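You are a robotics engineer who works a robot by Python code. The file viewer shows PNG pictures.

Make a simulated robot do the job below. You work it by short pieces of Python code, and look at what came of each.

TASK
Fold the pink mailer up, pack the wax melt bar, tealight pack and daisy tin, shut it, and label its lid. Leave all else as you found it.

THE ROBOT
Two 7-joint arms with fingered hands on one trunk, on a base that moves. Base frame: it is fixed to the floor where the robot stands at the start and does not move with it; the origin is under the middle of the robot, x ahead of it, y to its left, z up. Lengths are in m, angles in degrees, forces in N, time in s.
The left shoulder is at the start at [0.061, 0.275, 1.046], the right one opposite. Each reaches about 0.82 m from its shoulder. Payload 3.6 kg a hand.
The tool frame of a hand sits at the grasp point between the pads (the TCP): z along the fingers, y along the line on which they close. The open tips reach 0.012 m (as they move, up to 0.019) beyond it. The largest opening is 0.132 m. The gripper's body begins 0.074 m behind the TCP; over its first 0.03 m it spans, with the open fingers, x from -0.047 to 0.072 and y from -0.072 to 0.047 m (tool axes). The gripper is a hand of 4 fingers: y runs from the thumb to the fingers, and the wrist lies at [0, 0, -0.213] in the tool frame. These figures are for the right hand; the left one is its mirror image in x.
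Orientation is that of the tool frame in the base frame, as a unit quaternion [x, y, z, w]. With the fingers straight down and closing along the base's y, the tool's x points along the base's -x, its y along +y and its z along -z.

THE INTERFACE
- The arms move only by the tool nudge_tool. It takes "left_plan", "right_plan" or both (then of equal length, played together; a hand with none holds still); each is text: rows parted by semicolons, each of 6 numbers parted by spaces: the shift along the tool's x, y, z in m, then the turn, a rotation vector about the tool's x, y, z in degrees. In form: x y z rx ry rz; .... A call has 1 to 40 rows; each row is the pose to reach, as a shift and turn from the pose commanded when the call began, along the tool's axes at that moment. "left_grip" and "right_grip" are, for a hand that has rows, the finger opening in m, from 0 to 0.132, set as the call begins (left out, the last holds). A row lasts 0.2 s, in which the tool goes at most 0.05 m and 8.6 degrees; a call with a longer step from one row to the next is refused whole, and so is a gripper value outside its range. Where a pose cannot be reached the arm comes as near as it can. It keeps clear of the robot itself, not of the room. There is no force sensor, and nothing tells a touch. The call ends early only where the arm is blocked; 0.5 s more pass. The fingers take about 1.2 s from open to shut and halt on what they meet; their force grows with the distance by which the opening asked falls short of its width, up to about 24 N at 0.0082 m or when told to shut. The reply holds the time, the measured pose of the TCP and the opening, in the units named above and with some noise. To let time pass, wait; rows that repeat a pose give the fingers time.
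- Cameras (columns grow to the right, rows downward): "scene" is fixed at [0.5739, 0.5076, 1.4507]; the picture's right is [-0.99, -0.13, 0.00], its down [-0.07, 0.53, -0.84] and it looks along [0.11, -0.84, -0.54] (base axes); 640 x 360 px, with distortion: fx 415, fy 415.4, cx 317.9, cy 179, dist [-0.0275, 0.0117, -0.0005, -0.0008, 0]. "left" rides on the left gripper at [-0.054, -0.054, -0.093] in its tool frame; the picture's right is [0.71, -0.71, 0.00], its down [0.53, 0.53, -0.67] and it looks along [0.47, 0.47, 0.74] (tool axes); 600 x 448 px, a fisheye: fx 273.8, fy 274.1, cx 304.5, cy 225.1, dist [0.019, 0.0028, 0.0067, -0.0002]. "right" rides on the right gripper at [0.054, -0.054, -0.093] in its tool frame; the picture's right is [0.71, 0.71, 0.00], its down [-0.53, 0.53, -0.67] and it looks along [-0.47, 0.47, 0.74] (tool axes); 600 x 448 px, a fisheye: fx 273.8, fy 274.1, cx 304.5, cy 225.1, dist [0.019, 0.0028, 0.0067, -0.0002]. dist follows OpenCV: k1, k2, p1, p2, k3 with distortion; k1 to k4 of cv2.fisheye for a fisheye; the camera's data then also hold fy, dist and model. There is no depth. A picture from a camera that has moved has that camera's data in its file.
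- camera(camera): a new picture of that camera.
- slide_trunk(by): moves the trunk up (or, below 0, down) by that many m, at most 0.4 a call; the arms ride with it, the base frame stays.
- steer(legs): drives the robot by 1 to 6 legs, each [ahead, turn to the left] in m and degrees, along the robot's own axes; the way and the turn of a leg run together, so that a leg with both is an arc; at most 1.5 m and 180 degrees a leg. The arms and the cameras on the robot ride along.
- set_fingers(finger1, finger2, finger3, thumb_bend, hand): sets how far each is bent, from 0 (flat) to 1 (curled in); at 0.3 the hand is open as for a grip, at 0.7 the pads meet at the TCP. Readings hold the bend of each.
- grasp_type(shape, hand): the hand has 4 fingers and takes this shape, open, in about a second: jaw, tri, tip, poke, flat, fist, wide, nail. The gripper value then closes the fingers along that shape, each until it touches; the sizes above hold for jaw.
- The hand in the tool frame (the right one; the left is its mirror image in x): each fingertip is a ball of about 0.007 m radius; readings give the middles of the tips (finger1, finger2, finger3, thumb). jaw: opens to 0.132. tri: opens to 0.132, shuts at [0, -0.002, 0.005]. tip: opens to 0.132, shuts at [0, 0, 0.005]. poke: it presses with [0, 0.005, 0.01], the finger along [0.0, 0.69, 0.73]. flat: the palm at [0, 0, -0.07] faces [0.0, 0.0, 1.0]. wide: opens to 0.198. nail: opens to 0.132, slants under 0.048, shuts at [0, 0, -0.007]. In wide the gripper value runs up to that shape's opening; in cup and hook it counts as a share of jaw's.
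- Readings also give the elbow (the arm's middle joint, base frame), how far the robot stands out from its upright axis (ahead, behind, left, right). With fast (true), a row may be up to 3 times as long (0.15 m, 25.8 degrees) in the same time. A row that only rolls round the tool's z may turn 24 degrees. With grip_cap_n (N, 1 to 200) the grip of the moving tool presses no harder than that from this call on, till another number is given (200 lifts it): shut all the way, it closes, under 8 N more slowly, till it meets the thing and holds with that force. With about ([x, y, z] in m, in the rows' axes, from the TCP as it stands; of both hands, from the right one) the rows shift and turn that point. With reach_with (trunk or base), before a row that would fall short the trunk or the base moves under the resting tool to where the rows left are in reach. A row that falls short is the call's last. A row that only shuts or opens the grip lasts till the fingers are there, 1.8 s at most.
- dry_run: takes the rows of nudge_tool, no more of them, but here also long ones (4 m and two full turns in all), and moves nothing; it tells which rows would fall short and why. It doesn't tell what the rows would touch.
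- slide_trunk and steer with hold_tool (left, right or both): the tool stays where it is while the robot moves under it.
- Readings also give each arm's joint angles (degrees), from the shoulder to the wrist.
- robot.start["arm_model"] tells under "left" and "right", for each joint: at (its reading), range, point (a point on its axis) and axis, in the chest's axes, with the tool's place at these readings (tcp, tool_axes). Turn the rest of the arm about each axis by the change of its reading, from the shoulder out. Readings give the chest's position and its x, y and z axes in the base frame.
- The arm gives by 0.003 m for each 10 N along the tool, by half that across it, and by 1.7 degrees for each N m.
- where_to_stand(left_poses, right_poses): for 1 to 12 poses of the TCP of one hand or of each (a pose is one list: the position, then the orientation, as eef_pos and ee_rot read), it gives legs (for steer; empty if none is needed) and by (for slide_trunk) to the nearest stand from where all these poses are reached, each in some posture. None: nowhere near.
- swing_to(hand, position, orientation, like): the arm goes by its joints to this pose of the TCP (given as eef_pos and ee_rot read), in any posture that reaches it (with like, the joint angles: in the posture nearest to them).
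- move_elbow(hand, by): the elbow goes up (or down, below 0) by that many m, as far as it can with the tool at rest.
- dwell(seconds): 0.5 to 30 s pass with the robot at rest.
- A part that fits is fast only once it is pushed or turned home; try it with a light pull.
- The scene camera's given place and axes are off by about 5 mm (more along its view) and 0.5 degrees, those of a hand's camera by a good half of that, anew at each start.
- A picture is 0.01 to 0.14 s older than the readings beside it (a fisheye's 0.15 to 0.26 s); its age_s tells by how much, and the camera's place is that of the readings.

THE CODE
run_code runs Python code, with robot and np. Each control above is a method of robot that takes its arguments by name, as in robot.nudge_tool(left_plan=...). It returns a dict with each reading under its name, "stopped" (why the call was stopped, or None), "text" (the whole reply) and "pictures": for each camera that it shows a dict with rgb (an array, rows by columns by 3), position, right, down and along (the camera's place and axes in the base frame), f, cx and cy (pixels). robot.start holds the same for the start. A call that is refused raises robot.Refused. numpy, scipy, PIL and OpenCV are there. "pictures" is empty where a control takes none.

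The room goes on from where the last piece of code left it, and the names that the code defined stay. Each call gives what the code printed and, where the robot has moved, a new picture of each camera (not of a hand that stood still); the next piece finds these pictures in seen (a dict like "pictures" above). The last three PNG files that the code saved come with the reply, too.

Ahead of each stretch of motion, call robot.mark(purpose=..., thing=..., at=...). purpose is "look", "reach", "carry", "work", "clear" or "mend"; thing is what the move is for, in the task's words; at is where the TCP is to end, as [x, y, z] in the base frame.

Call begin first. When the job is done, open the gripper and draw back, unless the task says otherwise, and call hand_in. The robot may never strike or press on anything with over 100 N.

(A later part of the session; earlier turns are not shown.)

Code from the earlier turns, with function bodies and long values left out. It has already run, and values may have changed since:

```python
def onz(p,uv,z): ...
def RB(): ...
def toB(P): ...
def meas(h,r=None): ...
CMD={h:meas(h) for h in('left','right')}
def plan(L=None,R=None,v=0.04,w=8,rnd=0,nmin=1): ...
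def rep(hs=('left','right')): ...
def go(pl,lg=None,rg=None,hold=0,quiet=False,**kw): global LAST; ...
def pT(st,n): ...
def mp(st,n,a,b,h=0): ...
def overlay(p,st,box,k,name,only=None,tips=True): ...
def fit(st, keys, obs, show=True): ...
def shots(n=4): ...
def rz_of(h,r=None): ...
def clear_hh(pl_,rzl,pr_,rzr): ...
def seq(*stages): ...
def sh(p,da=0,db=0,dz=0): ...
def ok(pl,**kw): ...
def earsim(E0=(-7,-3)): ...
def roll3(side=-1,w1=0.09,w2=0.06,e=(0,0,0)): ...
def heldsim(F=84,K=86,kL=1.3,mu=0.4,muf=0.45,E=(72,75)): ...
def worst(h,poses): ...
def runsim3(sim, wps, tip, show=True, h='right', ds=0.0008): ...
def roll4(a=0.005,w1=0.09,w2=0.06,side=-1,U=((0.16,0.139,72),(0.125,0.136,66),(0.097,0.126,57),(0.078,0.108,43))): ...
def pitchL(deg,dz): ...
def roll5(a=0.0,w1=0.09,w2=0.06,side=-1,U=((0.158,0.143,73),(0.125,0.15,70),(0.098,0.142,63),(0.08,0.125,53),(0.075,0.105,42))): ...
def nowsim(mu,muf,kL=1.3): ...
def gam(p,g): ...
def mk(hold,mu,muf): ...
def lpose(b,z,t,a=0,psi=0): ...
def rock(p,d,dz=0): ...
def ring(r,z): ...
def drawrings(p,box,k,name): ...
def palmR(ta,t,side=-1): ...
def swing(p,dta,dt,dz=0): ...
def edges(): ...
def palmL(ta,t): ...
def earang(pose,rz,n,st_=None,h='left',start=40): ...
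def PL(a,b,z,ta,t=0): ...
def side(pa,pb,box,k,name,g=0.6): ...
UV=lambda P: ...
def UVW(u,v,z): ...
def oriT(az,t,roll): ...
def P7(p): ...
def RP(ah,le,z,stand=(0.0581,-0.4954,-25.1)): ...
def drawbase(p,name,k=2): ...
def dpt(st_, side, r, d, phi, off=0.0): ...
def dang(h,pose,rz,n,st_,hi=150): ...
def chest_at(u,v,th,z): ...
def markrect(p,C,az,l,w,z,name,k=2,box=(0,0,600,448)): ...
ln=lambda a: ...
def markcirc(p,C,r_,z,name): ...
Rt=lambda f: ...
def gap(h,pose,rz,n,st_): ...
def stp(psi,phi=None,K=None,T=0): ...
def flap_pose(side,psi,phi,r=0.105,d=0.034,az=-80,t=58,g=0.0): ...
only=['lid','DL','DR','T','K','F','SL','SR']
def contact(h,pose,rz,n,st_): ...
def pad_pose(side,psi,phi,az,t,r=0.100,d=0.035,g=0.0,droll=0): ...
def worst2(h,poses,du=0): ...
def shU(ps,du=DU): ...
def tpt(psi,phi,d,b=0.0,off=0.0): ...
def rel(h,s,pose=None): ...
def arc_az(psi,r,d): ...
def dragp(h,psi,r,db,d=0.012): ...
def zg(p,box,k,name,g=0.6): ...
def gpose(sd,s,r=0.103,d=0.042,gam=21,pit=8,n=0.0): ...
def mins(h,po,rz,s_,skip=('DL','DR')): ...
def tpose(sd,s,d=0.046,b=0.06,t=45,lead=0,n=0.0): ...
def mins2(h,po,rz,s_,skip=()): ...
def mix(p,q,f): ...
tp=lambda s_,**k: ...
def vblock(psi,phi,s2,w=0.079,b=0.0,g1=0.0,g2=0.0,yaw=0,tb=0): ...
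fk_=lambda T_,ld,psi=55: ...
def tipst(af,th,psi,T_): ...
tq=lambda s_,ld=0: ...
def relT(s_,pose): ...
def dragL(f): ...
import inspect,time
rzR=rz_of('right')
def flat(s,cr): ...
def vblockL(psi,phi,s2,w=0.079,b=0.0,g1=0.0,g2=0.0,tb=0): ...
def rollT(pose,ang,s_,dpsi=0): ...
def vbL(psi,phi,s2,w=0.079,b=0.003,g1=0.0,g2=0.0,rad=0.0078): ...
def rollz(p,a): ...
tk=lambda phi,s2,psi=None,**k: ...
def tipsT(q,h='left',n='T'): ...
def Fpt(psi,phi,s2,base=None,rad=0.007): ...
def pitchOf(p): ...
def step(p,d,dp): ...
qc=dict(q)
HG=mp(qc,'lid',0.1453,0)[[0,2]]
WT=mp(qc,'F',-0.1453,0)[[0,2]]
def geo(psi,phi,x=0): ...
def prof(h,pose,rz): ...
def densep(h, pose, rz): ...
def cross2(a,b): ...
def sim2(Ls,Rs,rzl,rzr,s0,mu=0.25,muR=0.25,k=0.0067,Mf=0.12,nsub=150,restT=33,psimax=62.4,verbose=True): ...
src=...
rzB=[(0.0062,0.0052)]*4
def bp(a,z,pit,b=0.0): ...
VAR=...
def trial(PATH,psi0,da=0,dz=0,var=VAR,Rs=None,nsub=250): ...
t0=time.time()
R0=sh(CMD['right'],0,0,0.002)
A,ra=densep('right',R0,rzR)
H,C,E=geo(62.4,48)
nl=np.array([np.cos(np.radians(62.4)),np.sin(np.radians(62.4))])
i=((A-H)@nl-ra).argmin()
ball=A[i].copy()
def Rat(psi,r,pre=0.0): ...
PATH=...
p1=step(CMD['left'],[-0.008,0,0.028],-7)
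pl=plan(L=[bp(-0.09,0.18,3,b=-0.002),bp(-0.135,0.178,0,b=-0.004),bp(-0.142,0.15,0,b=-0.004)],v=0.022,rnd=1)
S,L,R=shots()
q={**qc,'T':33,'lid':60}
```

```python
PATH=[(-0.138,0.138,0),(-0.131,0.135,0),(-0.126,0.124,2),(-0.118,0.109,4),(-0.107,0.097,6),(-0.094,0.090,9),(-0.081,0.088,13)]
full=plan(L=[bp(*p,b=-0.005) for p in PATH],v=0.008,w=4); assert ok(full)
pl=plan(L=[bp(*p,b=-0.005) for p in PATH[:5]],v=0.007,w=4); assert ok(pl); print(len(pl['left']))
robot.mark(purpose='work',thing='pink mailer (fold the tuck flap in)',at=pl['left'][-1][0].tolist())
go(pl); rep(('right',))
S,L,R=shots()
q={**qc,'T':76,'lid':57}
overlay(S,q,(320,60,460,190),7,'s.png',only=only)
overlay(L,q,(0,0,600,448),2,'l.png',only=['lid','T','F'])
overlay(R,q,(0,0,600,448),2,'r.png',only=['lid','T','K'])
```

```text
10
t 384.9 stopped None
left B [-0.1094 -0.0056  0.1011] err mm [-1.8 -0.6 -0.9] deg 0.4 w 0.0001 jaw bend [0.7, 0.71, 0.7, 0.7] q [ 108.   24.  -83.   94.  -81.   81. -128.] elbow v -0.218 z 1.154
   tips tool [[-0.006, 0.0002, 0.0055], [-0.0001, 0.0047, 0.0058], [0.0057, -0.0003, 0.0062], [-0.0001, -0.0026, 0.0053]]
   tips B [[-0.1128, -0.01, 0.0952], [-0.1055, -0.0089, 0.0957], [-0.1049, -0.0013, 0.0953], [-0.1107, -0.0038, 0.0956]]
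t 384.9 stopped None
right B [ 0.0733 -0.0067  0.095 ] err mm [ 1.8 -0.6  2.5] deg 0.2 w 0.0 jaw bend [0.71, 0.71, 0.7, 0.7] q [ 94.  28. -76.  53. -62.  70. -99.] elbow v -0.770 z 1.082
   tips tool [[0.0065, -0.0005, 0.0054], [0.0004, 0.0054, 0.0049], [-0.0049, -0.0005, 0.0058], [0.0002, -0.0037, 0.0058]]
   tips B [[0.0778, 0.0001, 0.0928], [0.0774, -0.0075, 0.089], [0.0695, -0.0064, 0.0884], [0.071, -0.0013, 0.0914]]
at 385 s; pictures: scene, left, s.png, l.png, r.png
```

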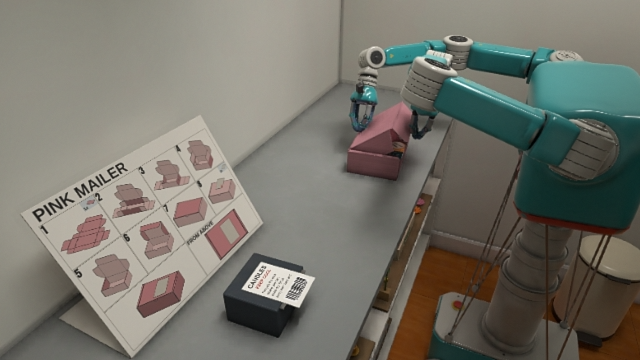

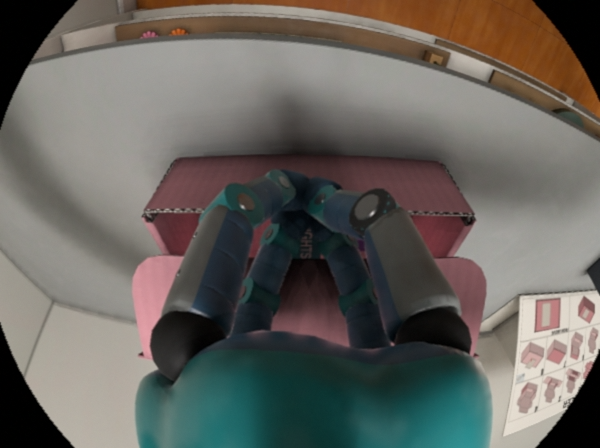

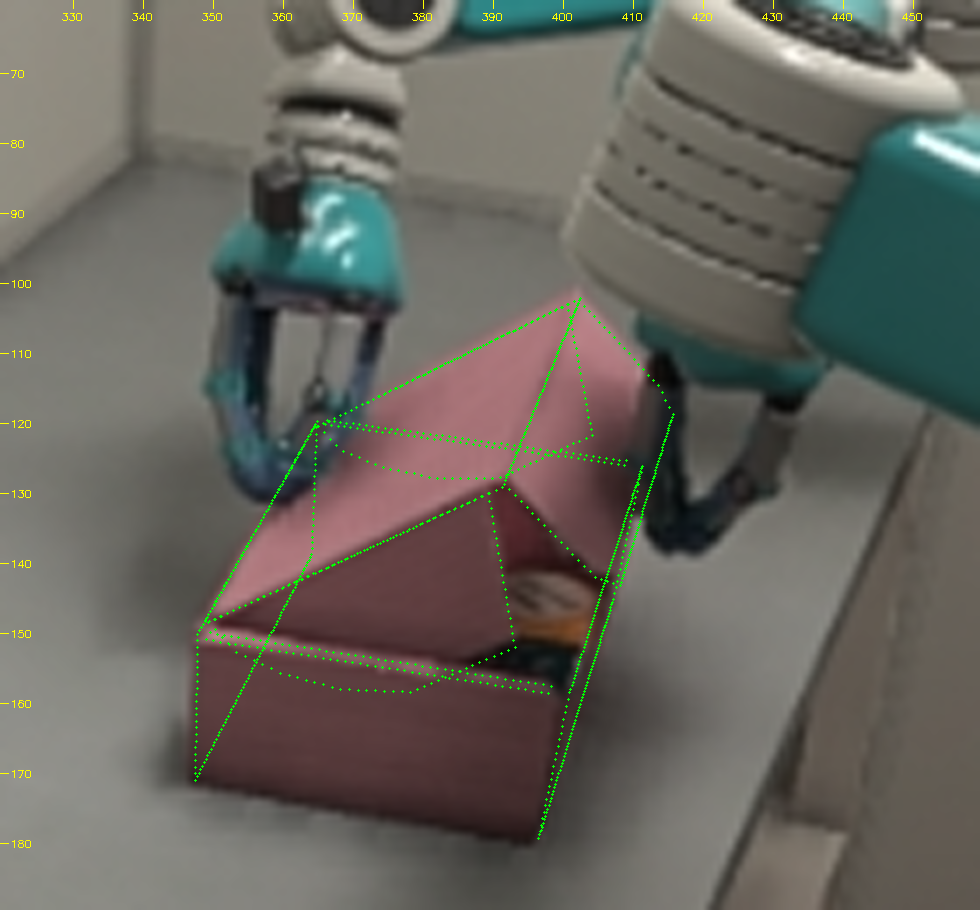

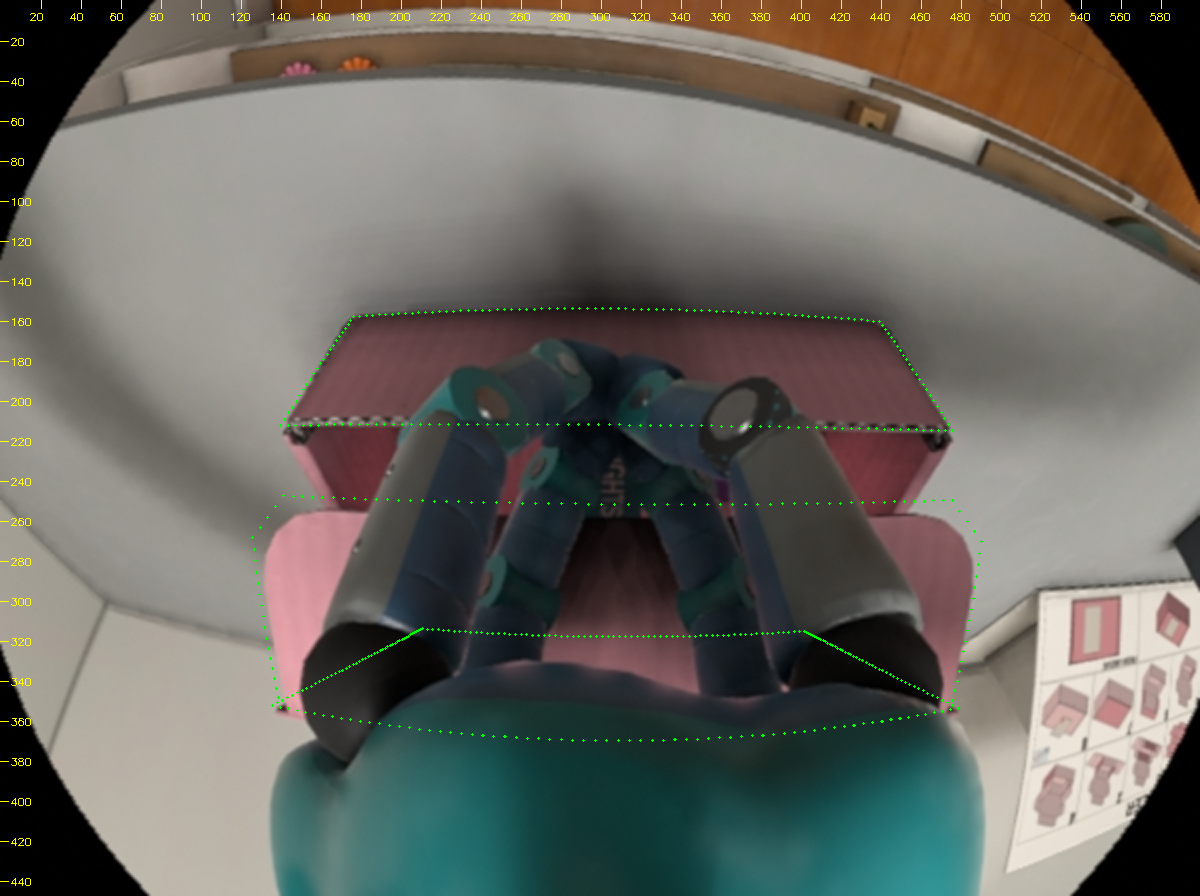

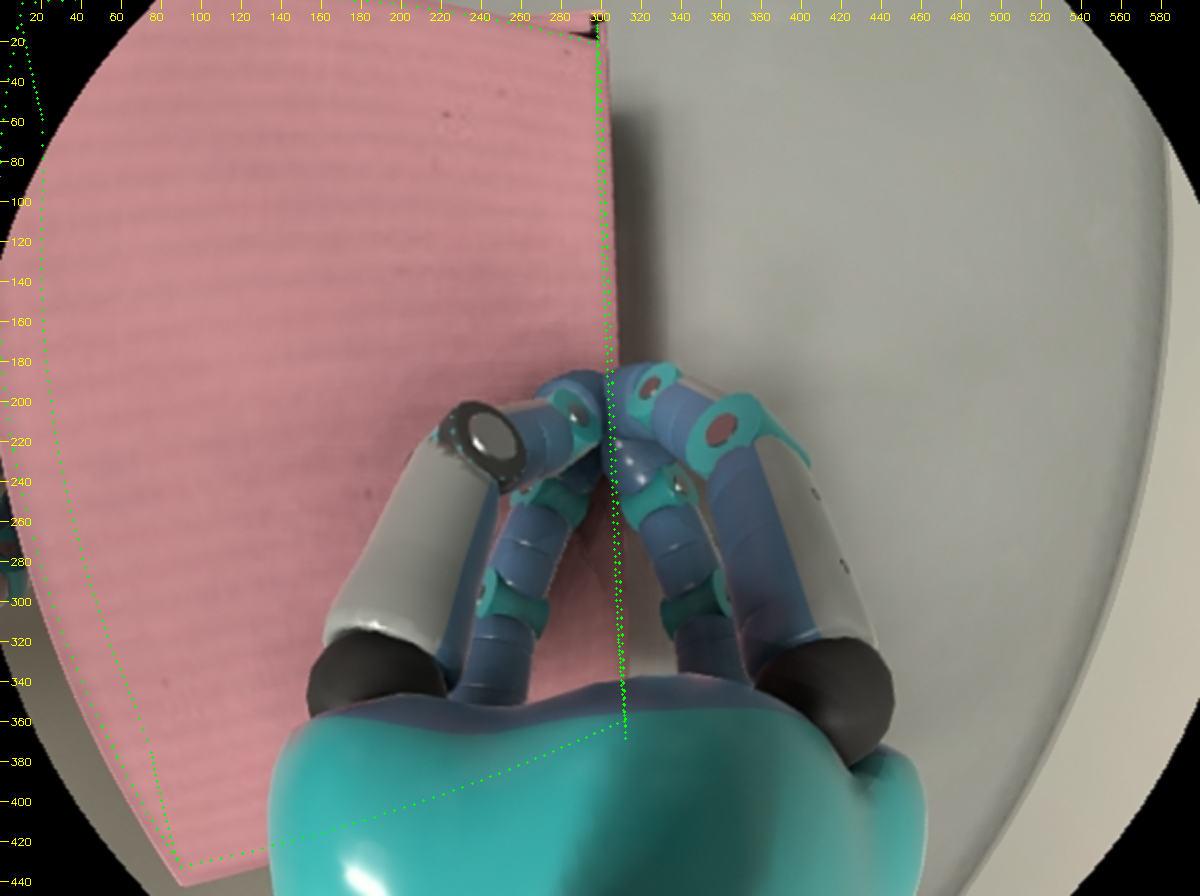

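```python
obs=[(L,'lid',0.2895,-0.104,(138,356.5)),(L,'lid',0.2895,0.104,(479,357)),(L,'T',(0.355,-0.088),(0.355,0.088),(305,259)),(L,'T',(0.355,-0.088),(0.355,0.088),(160,256.5)),(L,'T',(0.355,-0.088),(0.355,0.088),(445,258)),
(L,'F',-0.0742,-0.1128,(175,158)),(L,'F',-0.0742,0.1128,(439,161)),(L,'F',-0.1453,-0.1128,(143,210.5)),(L,'F',-0.1453,0.1128,(474,214.5)),(S,'lid',0.2895,0.104,(391.3,127.7)),(S,'lid',0.2895,-0.104,(402,100.7)),(S,'OL',0.0755,0.1163,(346.3,171.3)),(S,'OL',-0.0755,0.1163,(396.2,180.2)),(R,'lid',0.2895,-0.104,(91,442))]
q=fit({**qc,'T':77,'lid':56},['a','b','yaw','lid','T','F'],obs); print('psi',q['lid']-1.5)
print(gap('left',meas('left'),rz_of('left'),'T',q),gap('right',meas('right'),rz_of('right'),'lid',q),mp(q,'T',0.355,0),mp(q,'F',-0.1453,0))
src=inspect.getsource(sim2) if False else src
src2=src.replace('psi+=np.degrees(Mp/600); phi+=np.degrees(Mt/60); x+=Fx_/20000','psi+=np.degrees(Mp/1500); phi+=np.degrees(Mt/150); x+=Fx_/80000'); exec(src2)
def trial2(PATH,Rs,s0,var=VAR,nsub=500,rT=37):
    Ls=[bp(*p) for p in PATH]
    for mu,Mf,kl,k in var:
        o=sim2(Ls,Rs,[rzB]*len(Ls),rzR,s0,mu=mu,Mf=Mf,kl=kl,k=k,nsub=nsub,restT=rT,verbose=False)
        print(mu,Mf,kl,' '.join('(%.0f,%.0f,%.0f|%.0f,%.0f)'%(a,b,c*1000,(geo(a,b,c)[2][0]-WT[0]-c)*1000,(geo(a,b,c)[2][1]-WT[1])*1000) for a,b,c in o))
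VAR=[(0.25,0.06,0.0045,0.0067),(0.5,0.05,0.0035,0.0067),(0.9,0.03,0.002,0.0067),(0.25,0.11,0.006,0.011)]
P1=[(-0.107,0.097,6),(-0.107,0.097,6),(-0.094,0.091,9),(-0.081,0.088,13),(-0.080,0.088,20),(-0.080,0.088,22),(-0.083,0.088,24)]
print('R at r=.014 presses'); trial2(P1,[R0]*4+[sh(R0,0,0,-0.003),sh(R0,-0.002,0,-0.005),sh(R0,-0.004,0,-0.006)],(54,77,0))
print('R slides up'); trial2(P1,[R0]*4+[Rat(56,0.055,0.001),Rat(63,0.06,0.002),Rat(70,0.06,0.002)],(54,77,0))
```

```text
{'a': 0.0008, 'b': -0.003, 'yaw': 0.2, 'lid': 55.6, 'T': 77.3, 'F': 85.6} res [2.1 2.3 0.8 0.6 0.3 1.4 0.8 3.8 1.7 0.7 0.6 0.4 0.6 3.7]
psi 54.09768317759541
(np.float64(-0.0014615493169976518), 'f3m', array([ 0.35839662,  0.01161806, -0.00856051])) (np.float64(-0.0016346108187059998), 'f3d', array([ 0.16022235, -0.00393569, -0.00861539])) [-0.08911157 -0.00326754  0.1137932 ] [-0.07891944 -0.00323391  0.07233528]
R at r=.014 presses
0.25 0.08 0.0045 (54,78,0|-10,41) (52,91,1|2,36) (50,102,1|14,34) (50,100,1|12,35) (51,97,3|9,36) (52,81,15|-6,44)
0.5 0.05 0.0035 (54,78,0|-10,41) (52,91,1|2,36) (50,102,1|14,35) (50,100,1|12,35) (51,97,3|9,35) (52,82,15|-6,43)
0.9 0.03 0.002 (54,78,0|-10,41) (52,91,1|2,36) (50,102,1|14,34) (50,100,1|12,35) (51,97,3|9,35) (53,81,16|-7,42)
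0.1 0.12 0.006 (54,78,0|-10,41) (52,91,0|2,36) (51,102,0|14,33) (51,100,0|12,35) (51,98,3|9,36) (52,88,11|-1,39)
0.25 0.14 0.007 (54,77,0|-11,42) (53,88,2|-0,37) (51,99,2|11,35) (50,98,2|10,36) (51,94,5|6,36) (52,91,5|2,36)
R slides up
0.25 0.08 0.0045 (54,78,0|-10,41) (52,91,1|2,36) (50,102,1|14,34) (52,101,-0|12,30) (61,99,-0|7,9) (69,93,-1|1,-9)
0.5 0.05 0.0035 (54,78,0|-10,41) (52,91,1|2,36) (50,102,1|14,35) (51,101,-1|13,34) (56,106,-6|15,19) (64,99,-6|7,-1)
0.9 0.03 0.002 (54,78,0|-10,41) (52,91,1|2,36) (50,102,1|14,34) (51,101,-0|13,34) (54,103,-3|13,26) (62,93,3|1,9)
0.1 0.12 0.006 (54,78,0|-10,41) (52,91,0|2,36) (51,102,0|14,33) (53,100,0|11,28) (62,98,0|6,7) (68,93,-0|1,-9)
0.25 0.14 0.007 (54,77,0|-11,42) (53,88,2|-0,37) (51,99,2|11,35) (51,97,2|9,35) (62,84,18|-8,14) (72,55,46|-34,6)
at 385 s; pictures: none, as the robot has not moved
```

```python
qc=dict(q); HG=mp(qc,'lid',0.1453,0)[[0,2]]; WT=mp(qc,'F',-0.1453,0)[[0,2]]; WB=mp(qc,'F',-0.0742,0)[[0,2]]
VAR=[(0.25,0.06,0.0045,0.0067),(0.5,0.05,0.0035,0.0067),(0.9,0.03,0.002,0.0067),(0.25,0.11,0.006,0.010)]
for nm,P1 in(('A',[(-0.107,0.097,6),(-0.107,0.097,6),(-0.095,0.092,4),(-0.083,0.090,6),(-0.081,0.090,8),(-0.078,0.087,16),(-0.078,0.087,22),(-0.080,0.087,24)]),
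  ('B',[(-0.107,0.097,6),(-0.107,0.097,6),(-0.095,0.092,4),(-0.083,0.090,6),(-0.080,0.092,10),(-0.076,0.090,18),(-0.075,0.088,24),(-0.076,0.088,28)])):
    Rs=[R0]*4+[Rat(54,0.06,0.001),Rat(60,0.068,0.002),Rat(66,0.07,0.002),Rat(71,0.07,0.002)]
    print(nm); trial2(P1,Rs,(54,77,0),var=VAR)
    print([clear_hh(bp(*p),rzB,r_,rzR)[0] for p,r_ in zip(P1,Rs)],[mins2('left',bp(*p),rzB,qc,skip=('T','lid','DL','DR')) for p in P1[3:]])
```

```text
A
0.25 0.06 0.0045 (54,78,0|-9,42) (52,91,0|3,36) (50,102,0|14,35) (53,102,0|13,29) (60,101,0|10,11) (66,97,0|5,-3) (71,93,0|1,-16)
0.5 0.05 0.0035 (54,78,0|-9,42) (52,91,0|3,36) (50,102,0|14,35) (51,103,0|15,33) (59,102,0|11,13) (65,97,0|5,-2) (71,93,0|1,-15)
0.9 0.03 0.002 (54,78,0|-9,41) (52,91,0|3,36) (50,102,0|14,35) (50,103,0|15,34) (54,108,-6|19,23) (60,108,-8|17,9) (65,104,-8|12,-3)
0.25 0.11 0.006 (54,77,0|-10,42) (53,89,2|1,36) (51,100,2|12,35) (52,101,2|12,31) (60,99,2|8,12) (66,94,2|2,-3) (71,92,2|0,-16)
[0.1001, 0.1001, 0.0847, 0.0765, 0.0466, 0.0465, 0.0504, 0.0525] [['F-f2d 10'], ['F-thd 9'], ['F-thd 5'], ['F-thd 5'], ['F-thd 5']]
B
0.25 0.06 0.0045 (54,78,0|-9,42) (52,91,0|3,36) (50,102,0|14,35) (53,102,0|13,29) (60,102,0|11,11) (66,100,0|8,-3) (70,95,0|3,-15)
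0.5 0.05 0.0035 (54,78,0|-9,42) (52,91,0|3,36) (50,102,0|14,35) (51,102,0|14,31) (59,102,0|11,13) (65,100,0|9,-2) (69,96,0|4,-13)
0.9 0.03 0.002 (54,78,0|-9,41) (52,91,0|3,36) (50,102,0|14,35) (49,103,-0|15,36) (52,111,-8|23,26) (58,107,-3|17,14) (68,78,22|-15,-1)
0.25 0.11 0.006 (54,77,0|-10,42) (53,89,2|1,36) (51,100,2|12,35) (52,100,2|11,30) (60,100,2|8,11) (66,97,2|5,-3) (71,93,2|2,-15)
[0.1001, 0.1001, 0.0847, 0.0765, 0.0485, 0.0475, 0.0508, 0.0551] [['F-f2d 10'], ['F-thd 11'], ['F-thd 8'], ['F-f1d 5'], ['F-f1d 5']]
at 385 s; pictures: none, as the robot has not moved
```

```python
pl=plan(L=[bp(*p,b=-0.005) for p in[(-0.095,0.092,4),(-0.082,0.090,6)]],v=0.007,w=4); assert ok(pl)
robot.mark(purpose='work',thing='pink mailer (fold the tuck flap in)',at=pl['left'][-1][0].tolist())
go(pl); rep(('right',))
S,L,R=shots()
q={**qc,'T':101,'lid':52.5}
overlay(S,q,(320,60,460,190),7,'s.png',only=only)
overlay(L,q,(0,0,600,448),2,'l.png',only=['lid','T','F'])
overlay(R,q,(0,0,600,448),2,'r.png',only=['lid','T','K'])
```

```text
t 386.2 stopped None
left B [-0.0838 -0.0051  0.0936] err mm [-1.2 -0.1 -1.4] deg 0.4 w 0.0001 jaw bend [0.7, 0.71, 0.7, 0.7] q [ 107.   24.  -83.   89.  -82.   81. -132.] elbow v -0.214 z 1.145
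   tips tool [[-0.006, 0.0002, 0.0055], [-0.0001, 0.0047, 0.0058], [0.0057, -0.0003, 0.0062], [-0.0001, -0.0026, 0.0053]]
   tips B [[-0.0873, -0.0095, 0.0877], [-0.0799, -0.0085, 0.0882], [-0.0794, -0.0009, 0.0878], [-0.0851, -0.0034, 0.0881]]
t 386.2 stopped None
right B [ 0.0741 -0.006   0.0957] err mm [2.6 0.1 3.2] deg 0.2 w 0.0 jaw bend [0.71, 0.71, 0.7, 0.7] q [ 94.  28. -76.  53. -62.  70. -99.] elbow v -0.770 z 1.082
   tips tool [[0.0065, -0.0005, 0.0054], [0.0004, 0.0054, 0.0049], [-0.0049, -0.0005, 0.0058], [0.0002, -0.0037, 0.0058]]
   tips B [[0.0786, 0.0008, 0.0935], [0.0782, -0.0068, 0.0897], [0.0703, -0.0057, 0.0891], [0.0718, -0.0007, 0.0921]]
at 386 s; pictures: scene, left, s.png, l.png, r.png
```

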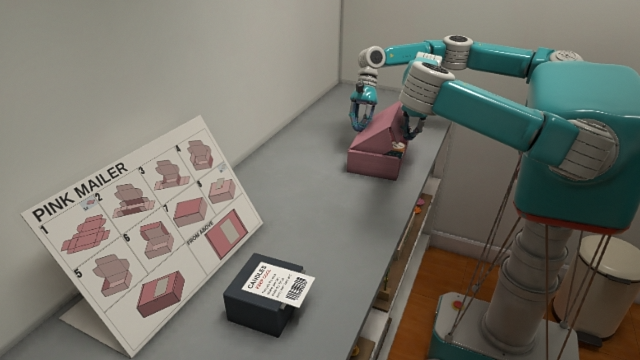

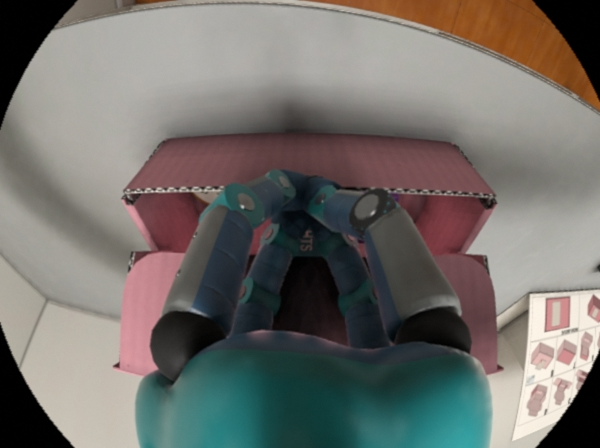

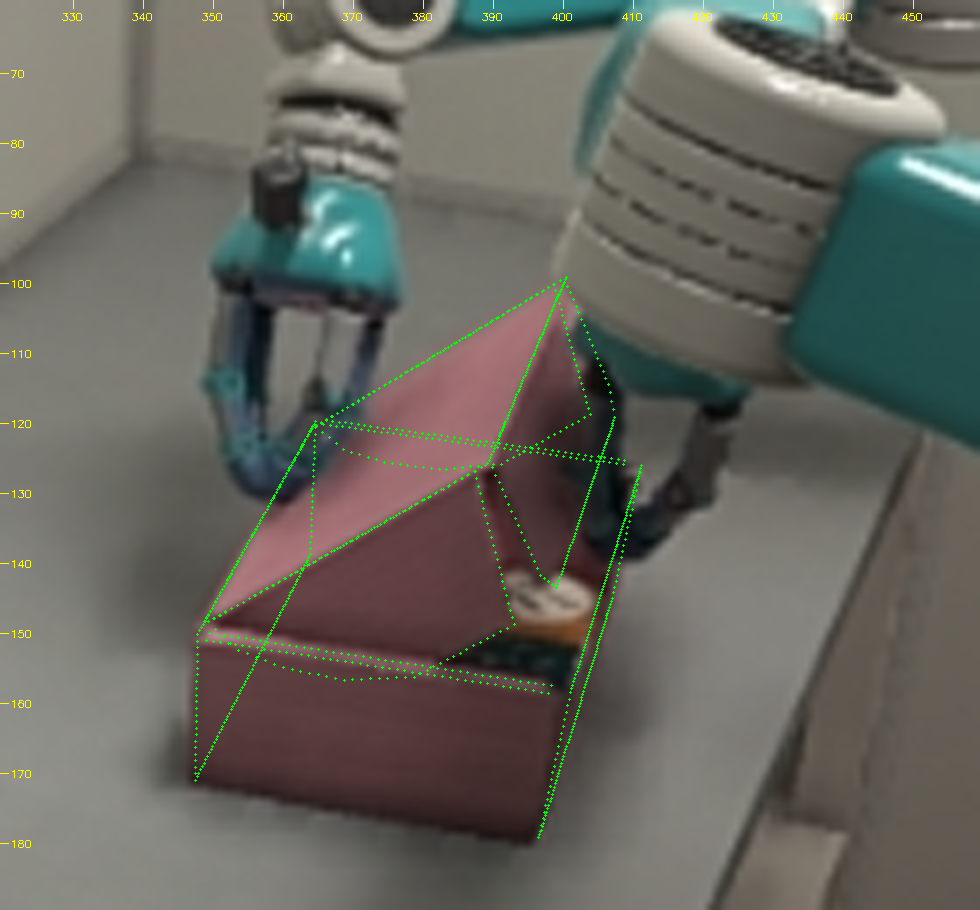

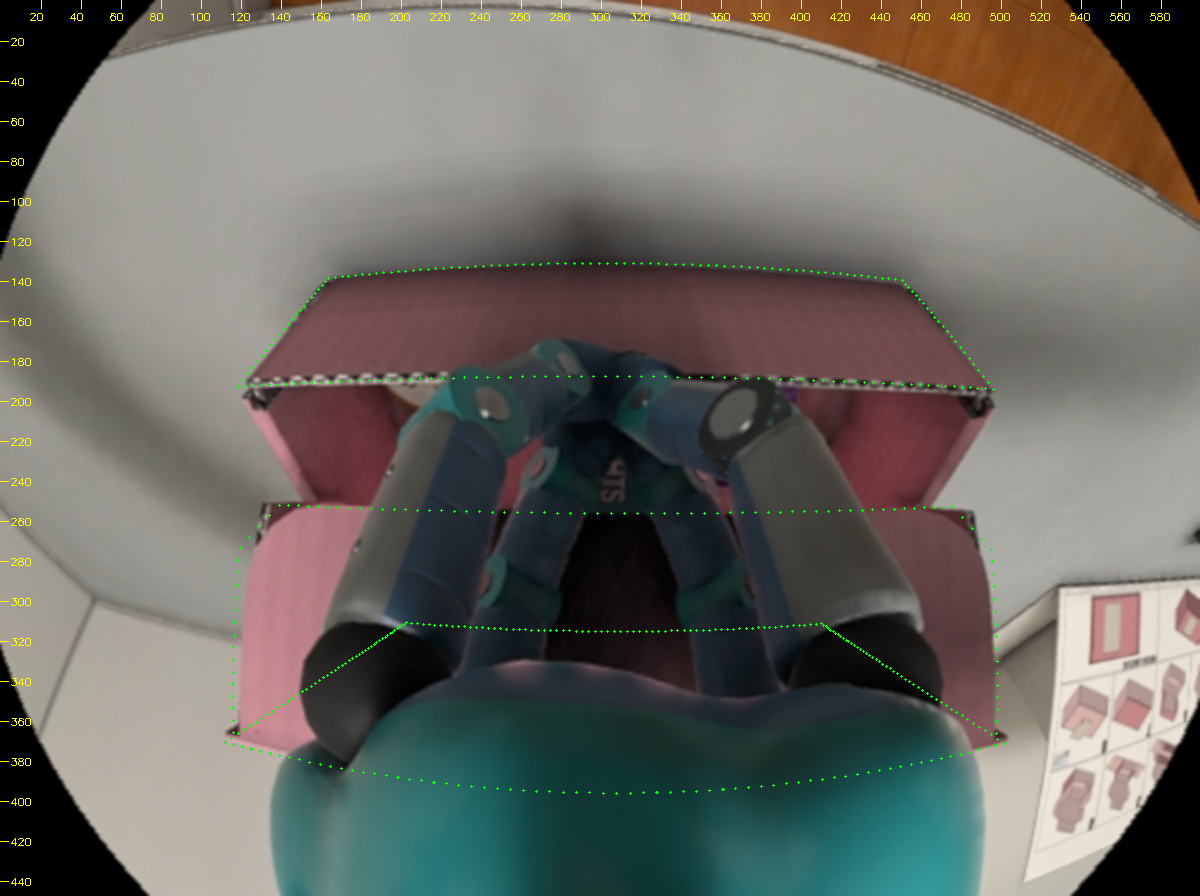

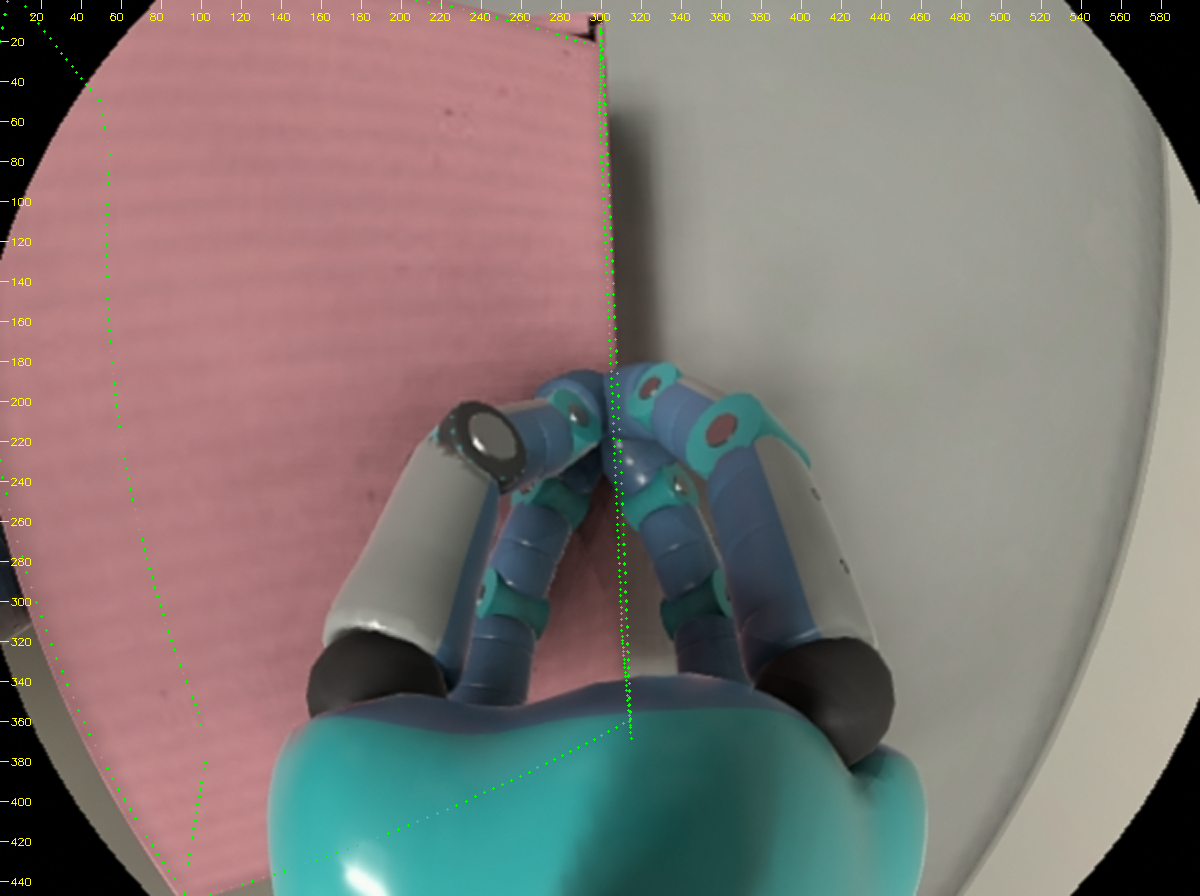

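```python
def Rr(psi,r,pre): return sh(Rat(psi,r,pre),0,0,-0.0015)
Lw=[bp(*p,b=-0.005) for p in[(-0.081,0.0905,8),(-0.080,0.091,10),(-0.076,0.090,18),(-0.075,0.089,21)]]
Rw=[Rr(52,0.035,0.0025),Rr(54,0.06,0.0015),Rr(59.5,0.068,0.002),Rr(62.5,0.07,0.002)]
print([toB(r_[0]).round(4).tolist() for r_ in [CMD['right']]+Rw])
pl=seq(*[dict(L=[l_],R=[r_],v=0.009,w=4) for l_,r_ in zip(Lw,Rw)]); assert ok(pl); print(len(pl['left']))
robot.mark(purpose='work',thing='pink mailer (shut the lid)',at=pl['right'][-1][0].tolist())
go(pl)
S,L,R=shots()
q={**qc,'T':101,'lid':63.5}
overlay(S,q,(320,60,460,190),7,'s.png',only=only)
overlay(L,q,(0,0,600,448),2,'l.png',only=['lid','T','F'])
overlay(R,q,(0,0,600,448),2,'r.png',only=['lid','T','K'])
```

```text
[[0.0715, -0.0061, 0.0925], [0.0571, -0.0061, 0.1044], [0.0366, -0.0061, 0.1191], [0.0258, -0.0061, 0.1182], [0.022, -0.0061, 0.1162]]
9
t 388.5 stopped None
left B [-0.0776 -0.0053  0.0923] err mm [-0.8 -0.3 -1.4] deg 0.4 w 0.0001 jaw bend [0.7, 0.71, 0.7, 0.7] q [ 111.   23.  -89.   98.  -95.   78. -120.] elbow v -0.228 z 1.168
   tips tool [[-0.006, 0.0002, 0.0055], [-0.0004, 0.0035, 0.0056], [0.0057, -0.0003, 0.0062], [-0.0001, -0.0026, 0.0053]]
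   tips B [[-0.0795, -0.0097, 0.0857], [-0.0736, -0.0081, 0.0878], [-0.0718, -0.0011, 0.0878], [-0.0775, -0.0035, 0.0867]]
right B [ 0.0238 -0.0063  0.1205] err mm [ 1.8 -0.2  4.3] deg 0.1 w 0.0 jaw bend [0.71, 0.71, 0.7, 0.7] q [ 96.  38. -78.  74. -62.  65. -88.] elbow v -0.814 z 1.114
   tips tool [[0.0065, -0.0005, 0.0054], [0.0004, 0.0054, 0.0049], [-0.0049, -0.0005, 0.0058], [0.0002, -0.0037, 0.0058]]
   tips B [[0.0283, 0.0006, 0.1183], [0.0279, -0.007, 0.1145], [0.02, -0.0059, 0.1139], [0.0215, -0.0009, 0.1169]]
at 388 s; pictures: scene, right, left, s.png, l.png, r.png
```

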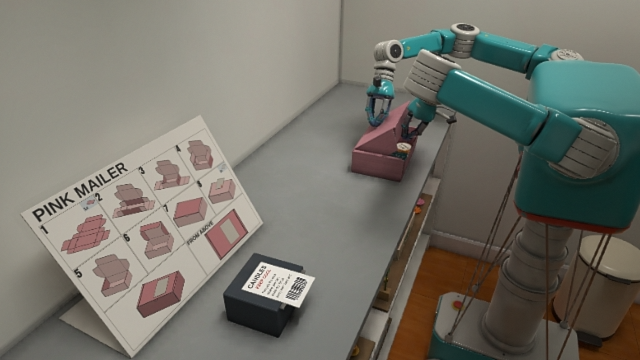

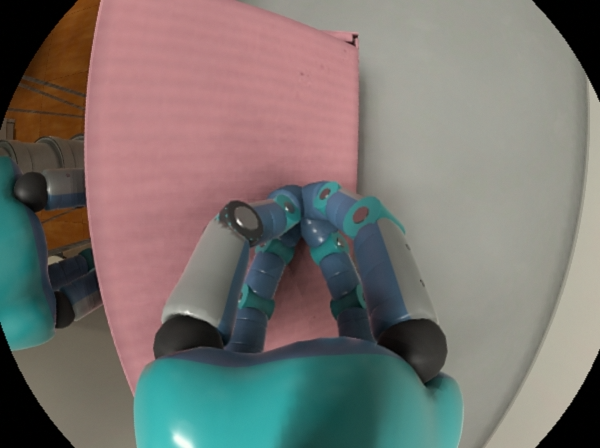

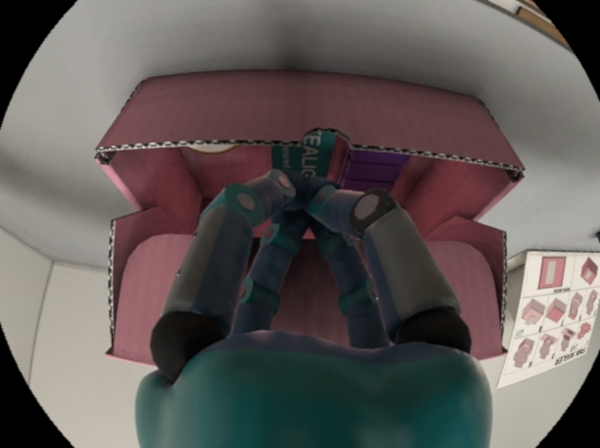

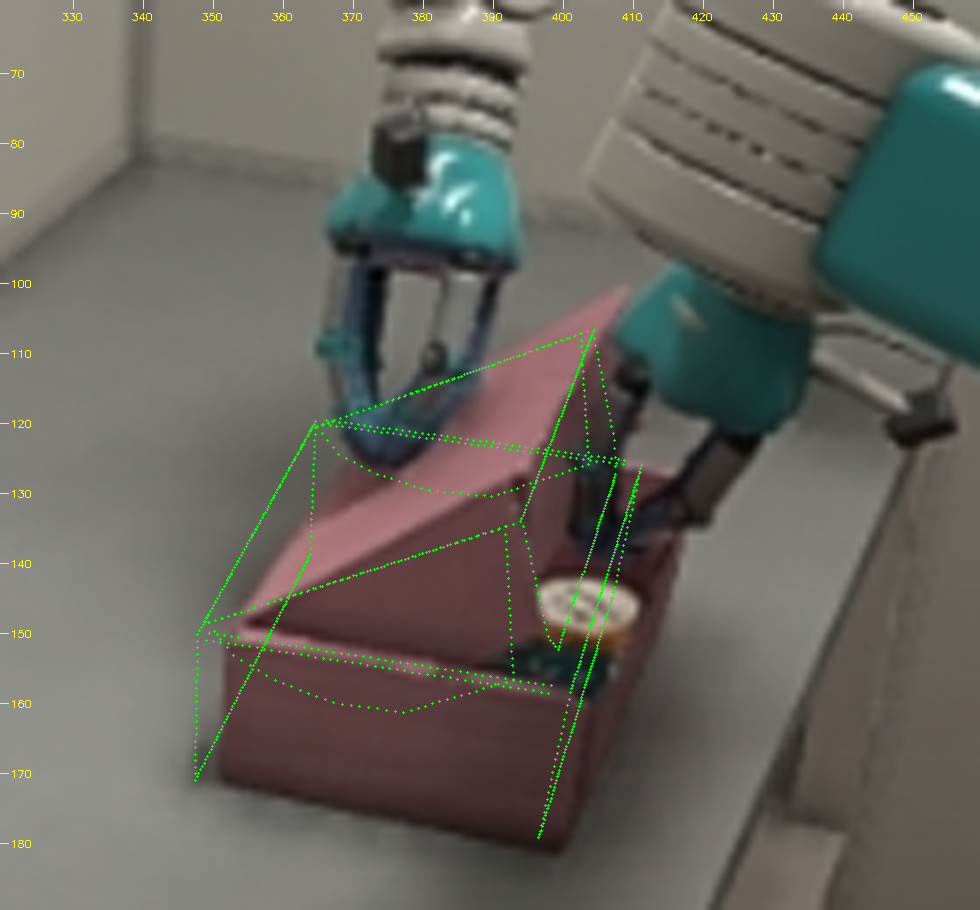

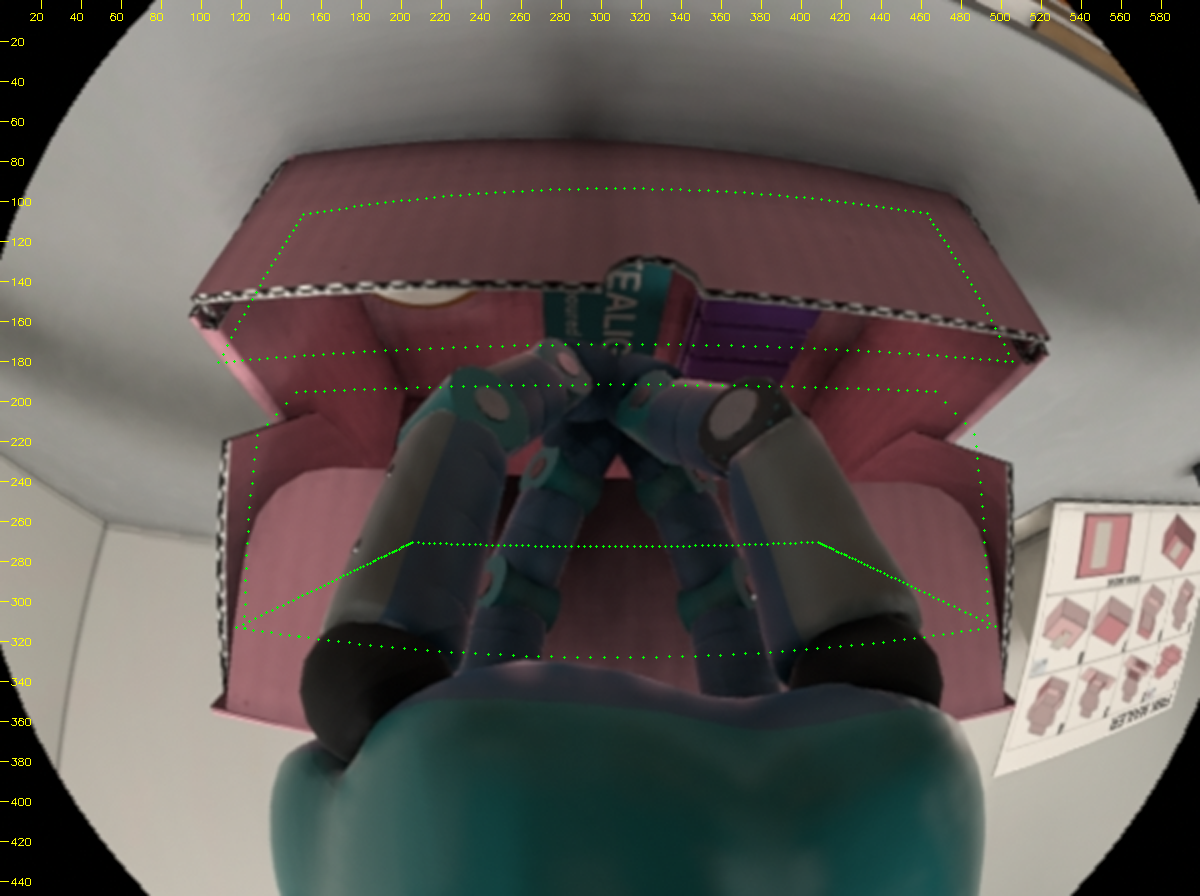

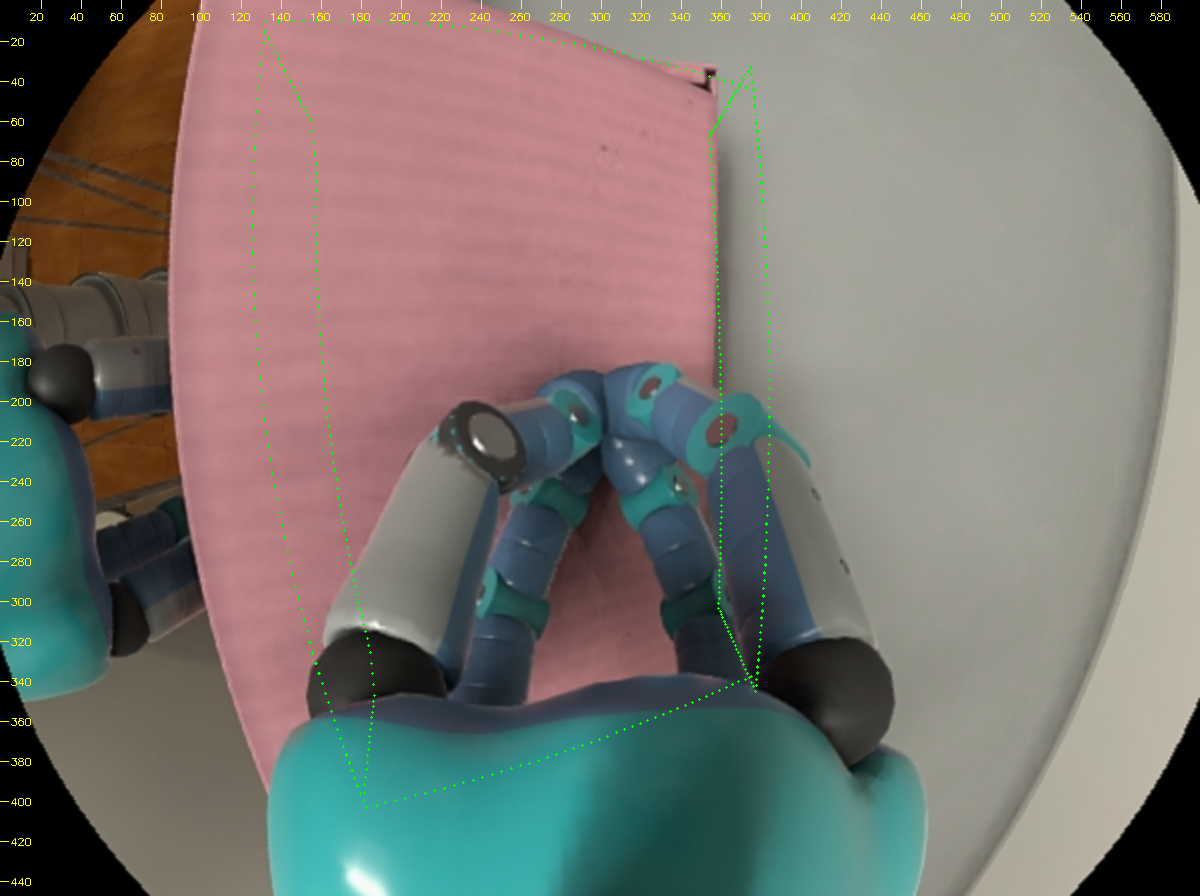

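```python
obs=[(L,'lid',0.2895,-0.104,(106,354)),(L,'lid',0.2895,0.104,(506.5,352.5)),(L,'T',(0.355,-0.088),(0.355,0.088),(308,238.5)),(L,'T',(0.355,-0.088),(0.355,0.088),(170,233.3)),(L,'T',(0.355,-0.088),(0.355,0.088),(440,240.5)),
(L,'F',-0.0742,-0.1128,(145,78.5)),(L,'F',-0.0742,0.1128,(479,98)),(L,'F',-0.1453,-0.1128,(97,149)),(L,'F',-0.1453,0.1128,(523,169)),(L,'DR',0.2613,-0.167,(158,206.5)),(L,'DL',0.2613,0.167,(458,215.5)),(S,'lid',0.2895,0.104,(394.8,127)),(S,'lid',0.2895,-0.104,(409.5,100.3)),(S,'OL',0.0755,0.1163,(351,171.2)),(S,'OL',-0.0755,0.1163,(400,181.5)),(R,'lid',0.1453,0.104,(355,45)),(R,'lid',(0.2895,0.1),(0.2895,-0.1),(85,150)),(R,'lid',(0.2895,0.1),(0.2895,-0.1),(103,310))]
q=fit({**qc,'T':117,'lid':53,'a':-0.017},['a','b','yaw','lid','T','F','DL','DR'],obs); print('psi',q['lid']-1.5)
print(gap('left',meas('left'),rz_of('left'),'T',q),gap('right',meas('right'),rz_of('right'),'lid',q),mp(q,'T',0.355,0),mp(q,'F',-0.1453,0),mp(q,'lid',0.2895,0),mp(q,'lid',0.1453,0))
overlay(S,q,(340,85,440,190),9,'s.png',only=only)
zg(L,(160,120,440,260),4,'l.png')
for nm,uv in(('tin right',(411,146.5)),('tin left',(396.2,145)),('tin far',(403.5,142)),('tin near',(403.5,149.5))): print(nm,[((toB(onz(S,uv,0.801+z))[0]-pT(q,'base')[1])@pT(q,'base')[0]).round(4).tolist() for z in(0.02,)])
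for nm,uv in(('tin rear',(208,152)),('tin',(188,147)),('tin',(238,146)),('tea',(272,160)),('tea',(336,138)),('wax',(346,170)),('wax',(407,160))): print(nm,[((toB(onz(L,uv,0.801+z))[0]-pT(q,'base')[1])@pT(q,'base')[0]).round(4).tolist() for z in(0.02,)])
```

```text
{'a': -0.0195, 'b': -0.0004, 'yaw': -3.5, 'lid': 55.0, 'T': 134.9, 'F': 87.4, 'DL': 115.3, 'DR': 111.2} res [10.5 10.5  0.3  0.2  0.1  4.1  3.8  2.9  2.5 10.  14.4  2.   2.1  0.6
  0.8  2.   2.5  4.6]
psi 53.4934711437963
(np.float64(0.0032494752656003377), 'f2p', array([ 0.31211949, -0.02757122, -0.01499948])) (np.float64(0.0015174574107006337), 'f3d', array([ 0.19869365, -0.00334937, -0.01176746])) [-0.04978194  0.00143935  0.09351131] [-0.09685666  0.00433158  0.07247415] [-0.05931609  0.00202512  0.15831106] [ 0.05637215 -0.00508265  0.0725244 ]
tin right [[-0.0657, -0.0775, 0.0186]]
tin left [[-0.0186, -0.0697, 0.0186]]
tin far [[-0.0364, -0.0999, 0.0186]]
tin near [[-0.0472, -0.0479, 0.0186]]
tin rear [[-0.0151, -0.0763, 0.0186]]
tin [[-0.021, -0.0905, 0.0186]]
tin [[-0.0211, -0.0528, 0.0186]]
tea [[-0.0064, -0.0292, 0.0186]]
tea [[-0.0318, 0.0146, 0.0186]]
wax [[0.0018, 0.0275, 0.0186]]
wax [[-0.0155, 0.0722, 0.0186]]
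at 388 s; pictures: s.png, l.png
```

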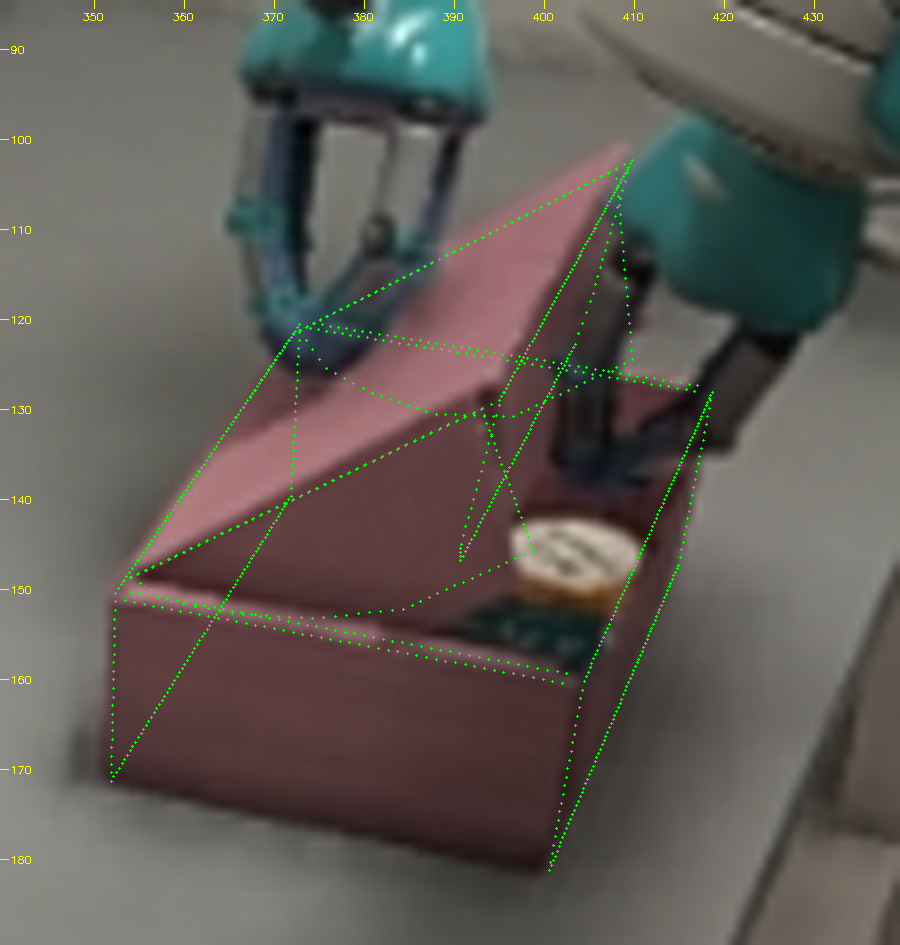

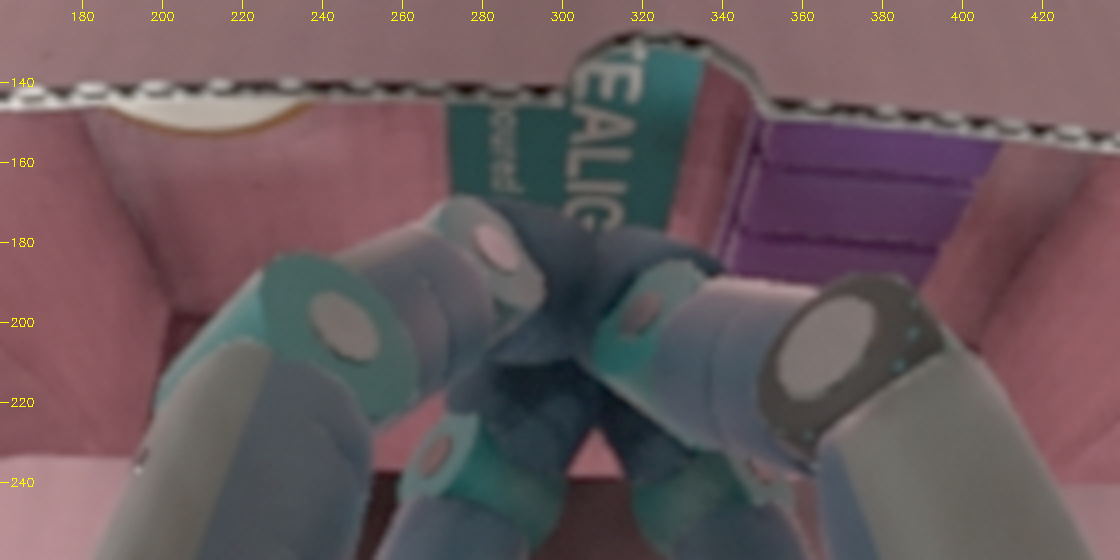

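```python
obs=[o for o in obs if o[1] not in('DL','DR')]+[(L,'DR',0.212,-0.167,(158,206.5)),(L,'DL',0.212,0.167,(458,215.5)),(L,'DR',0.2613,-0.167,(112.5,220)),(L,'DL',0.2613,0.167,(505,231))]
q=fit({**qc,'T':117,'lid':53,'a':-0.017},['a','b','yaw','lid','T','F','DL','DR'],obs); print('psi',q['lid']-1.5)
print(gap('left',meas('left'),rz_of('left'),'T',q),gap('right',meas('right'),rz_of('right'),'lid',q),mp(q,'T',0.355,0),mp(q,'F',-0.1453,0),mp(q,'lid',0.2895,0),mp(q,'lid',0.1453,0))
overlay(S,q,(340,85,440,190),9,'s.png',only=only)
overlay(L,q,(0,0,600,448),2,'l.png',only=['lid','T','F','DL','DR','base'])
for nm,uv in(('tin right',(411,146.5)),('tin left',(396.2,145)),('tin far',(403.5,142)),('tin near',(403.5,149.5))): print(nm,[((toB(onz(S,uv,0.801+z))[0]-pT(q,'base')[1])@pT(q,'base')[0]).round(4).tolist() for z in(0.02,)])
for nm,uv in(('tin rear',(208,152)),('tin',(188,147)),('tin',(238,146))): print(nm,[((toB(onz(L,uv,0.801+z))[0]-pT(q,'base')[1])@pT(q,'base')[0]).round(4).tolist() for z in(0.02,)])
```

```text
{'a': -0.0193, 'b': -0.0003, 'yaw': -3.4, 'lid': 52.1, 'T': 123.6, 'F': 87.1, 'DL': 89.7, 'DR': 89.7} res [2.2 1.6 0.3 0.3 0.  3.6 3.7 2.9 2.5 1.2 1.1 0.6 0.8 1.8 1.  3.4 2.  1.1
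 1.6 1.1]
psi 50.64305410058976
(np.float64(-0.0011268964085549892), 'f3m', array([ 0.34854547,  0.00396652, -0.0096231 ])) (np.float64(-0.0013249672772146245), 'f3d', array([ 0.19942331, -0.0035522 , -0.00892503])) [-0.06121605  0.00221266  0.09880054] [-0.09686994  0.00434545  0.07246072] [-0.0546438   0.00181951  0.16396879] [ 0.05665417 -0.00483826  0.0725244 ]
tin right [[-0.0661, -0.0775, 0.0186]]
tin left [[-0.019, -0.0698, 0.0186]]
tin far [[-0.0368, -0.0999, 0.0186]]
tin near [[-0.0476, -0.048, 0.0186]]
tin rear [[-0.0154, -0.0764, 0.0186]]
tin [[-0.0214, -0.0906, 0.0186]]
tin [[-0.0214, -0.0529, 0.0186]]
at 388 s; pictures: s.png, l.png
```

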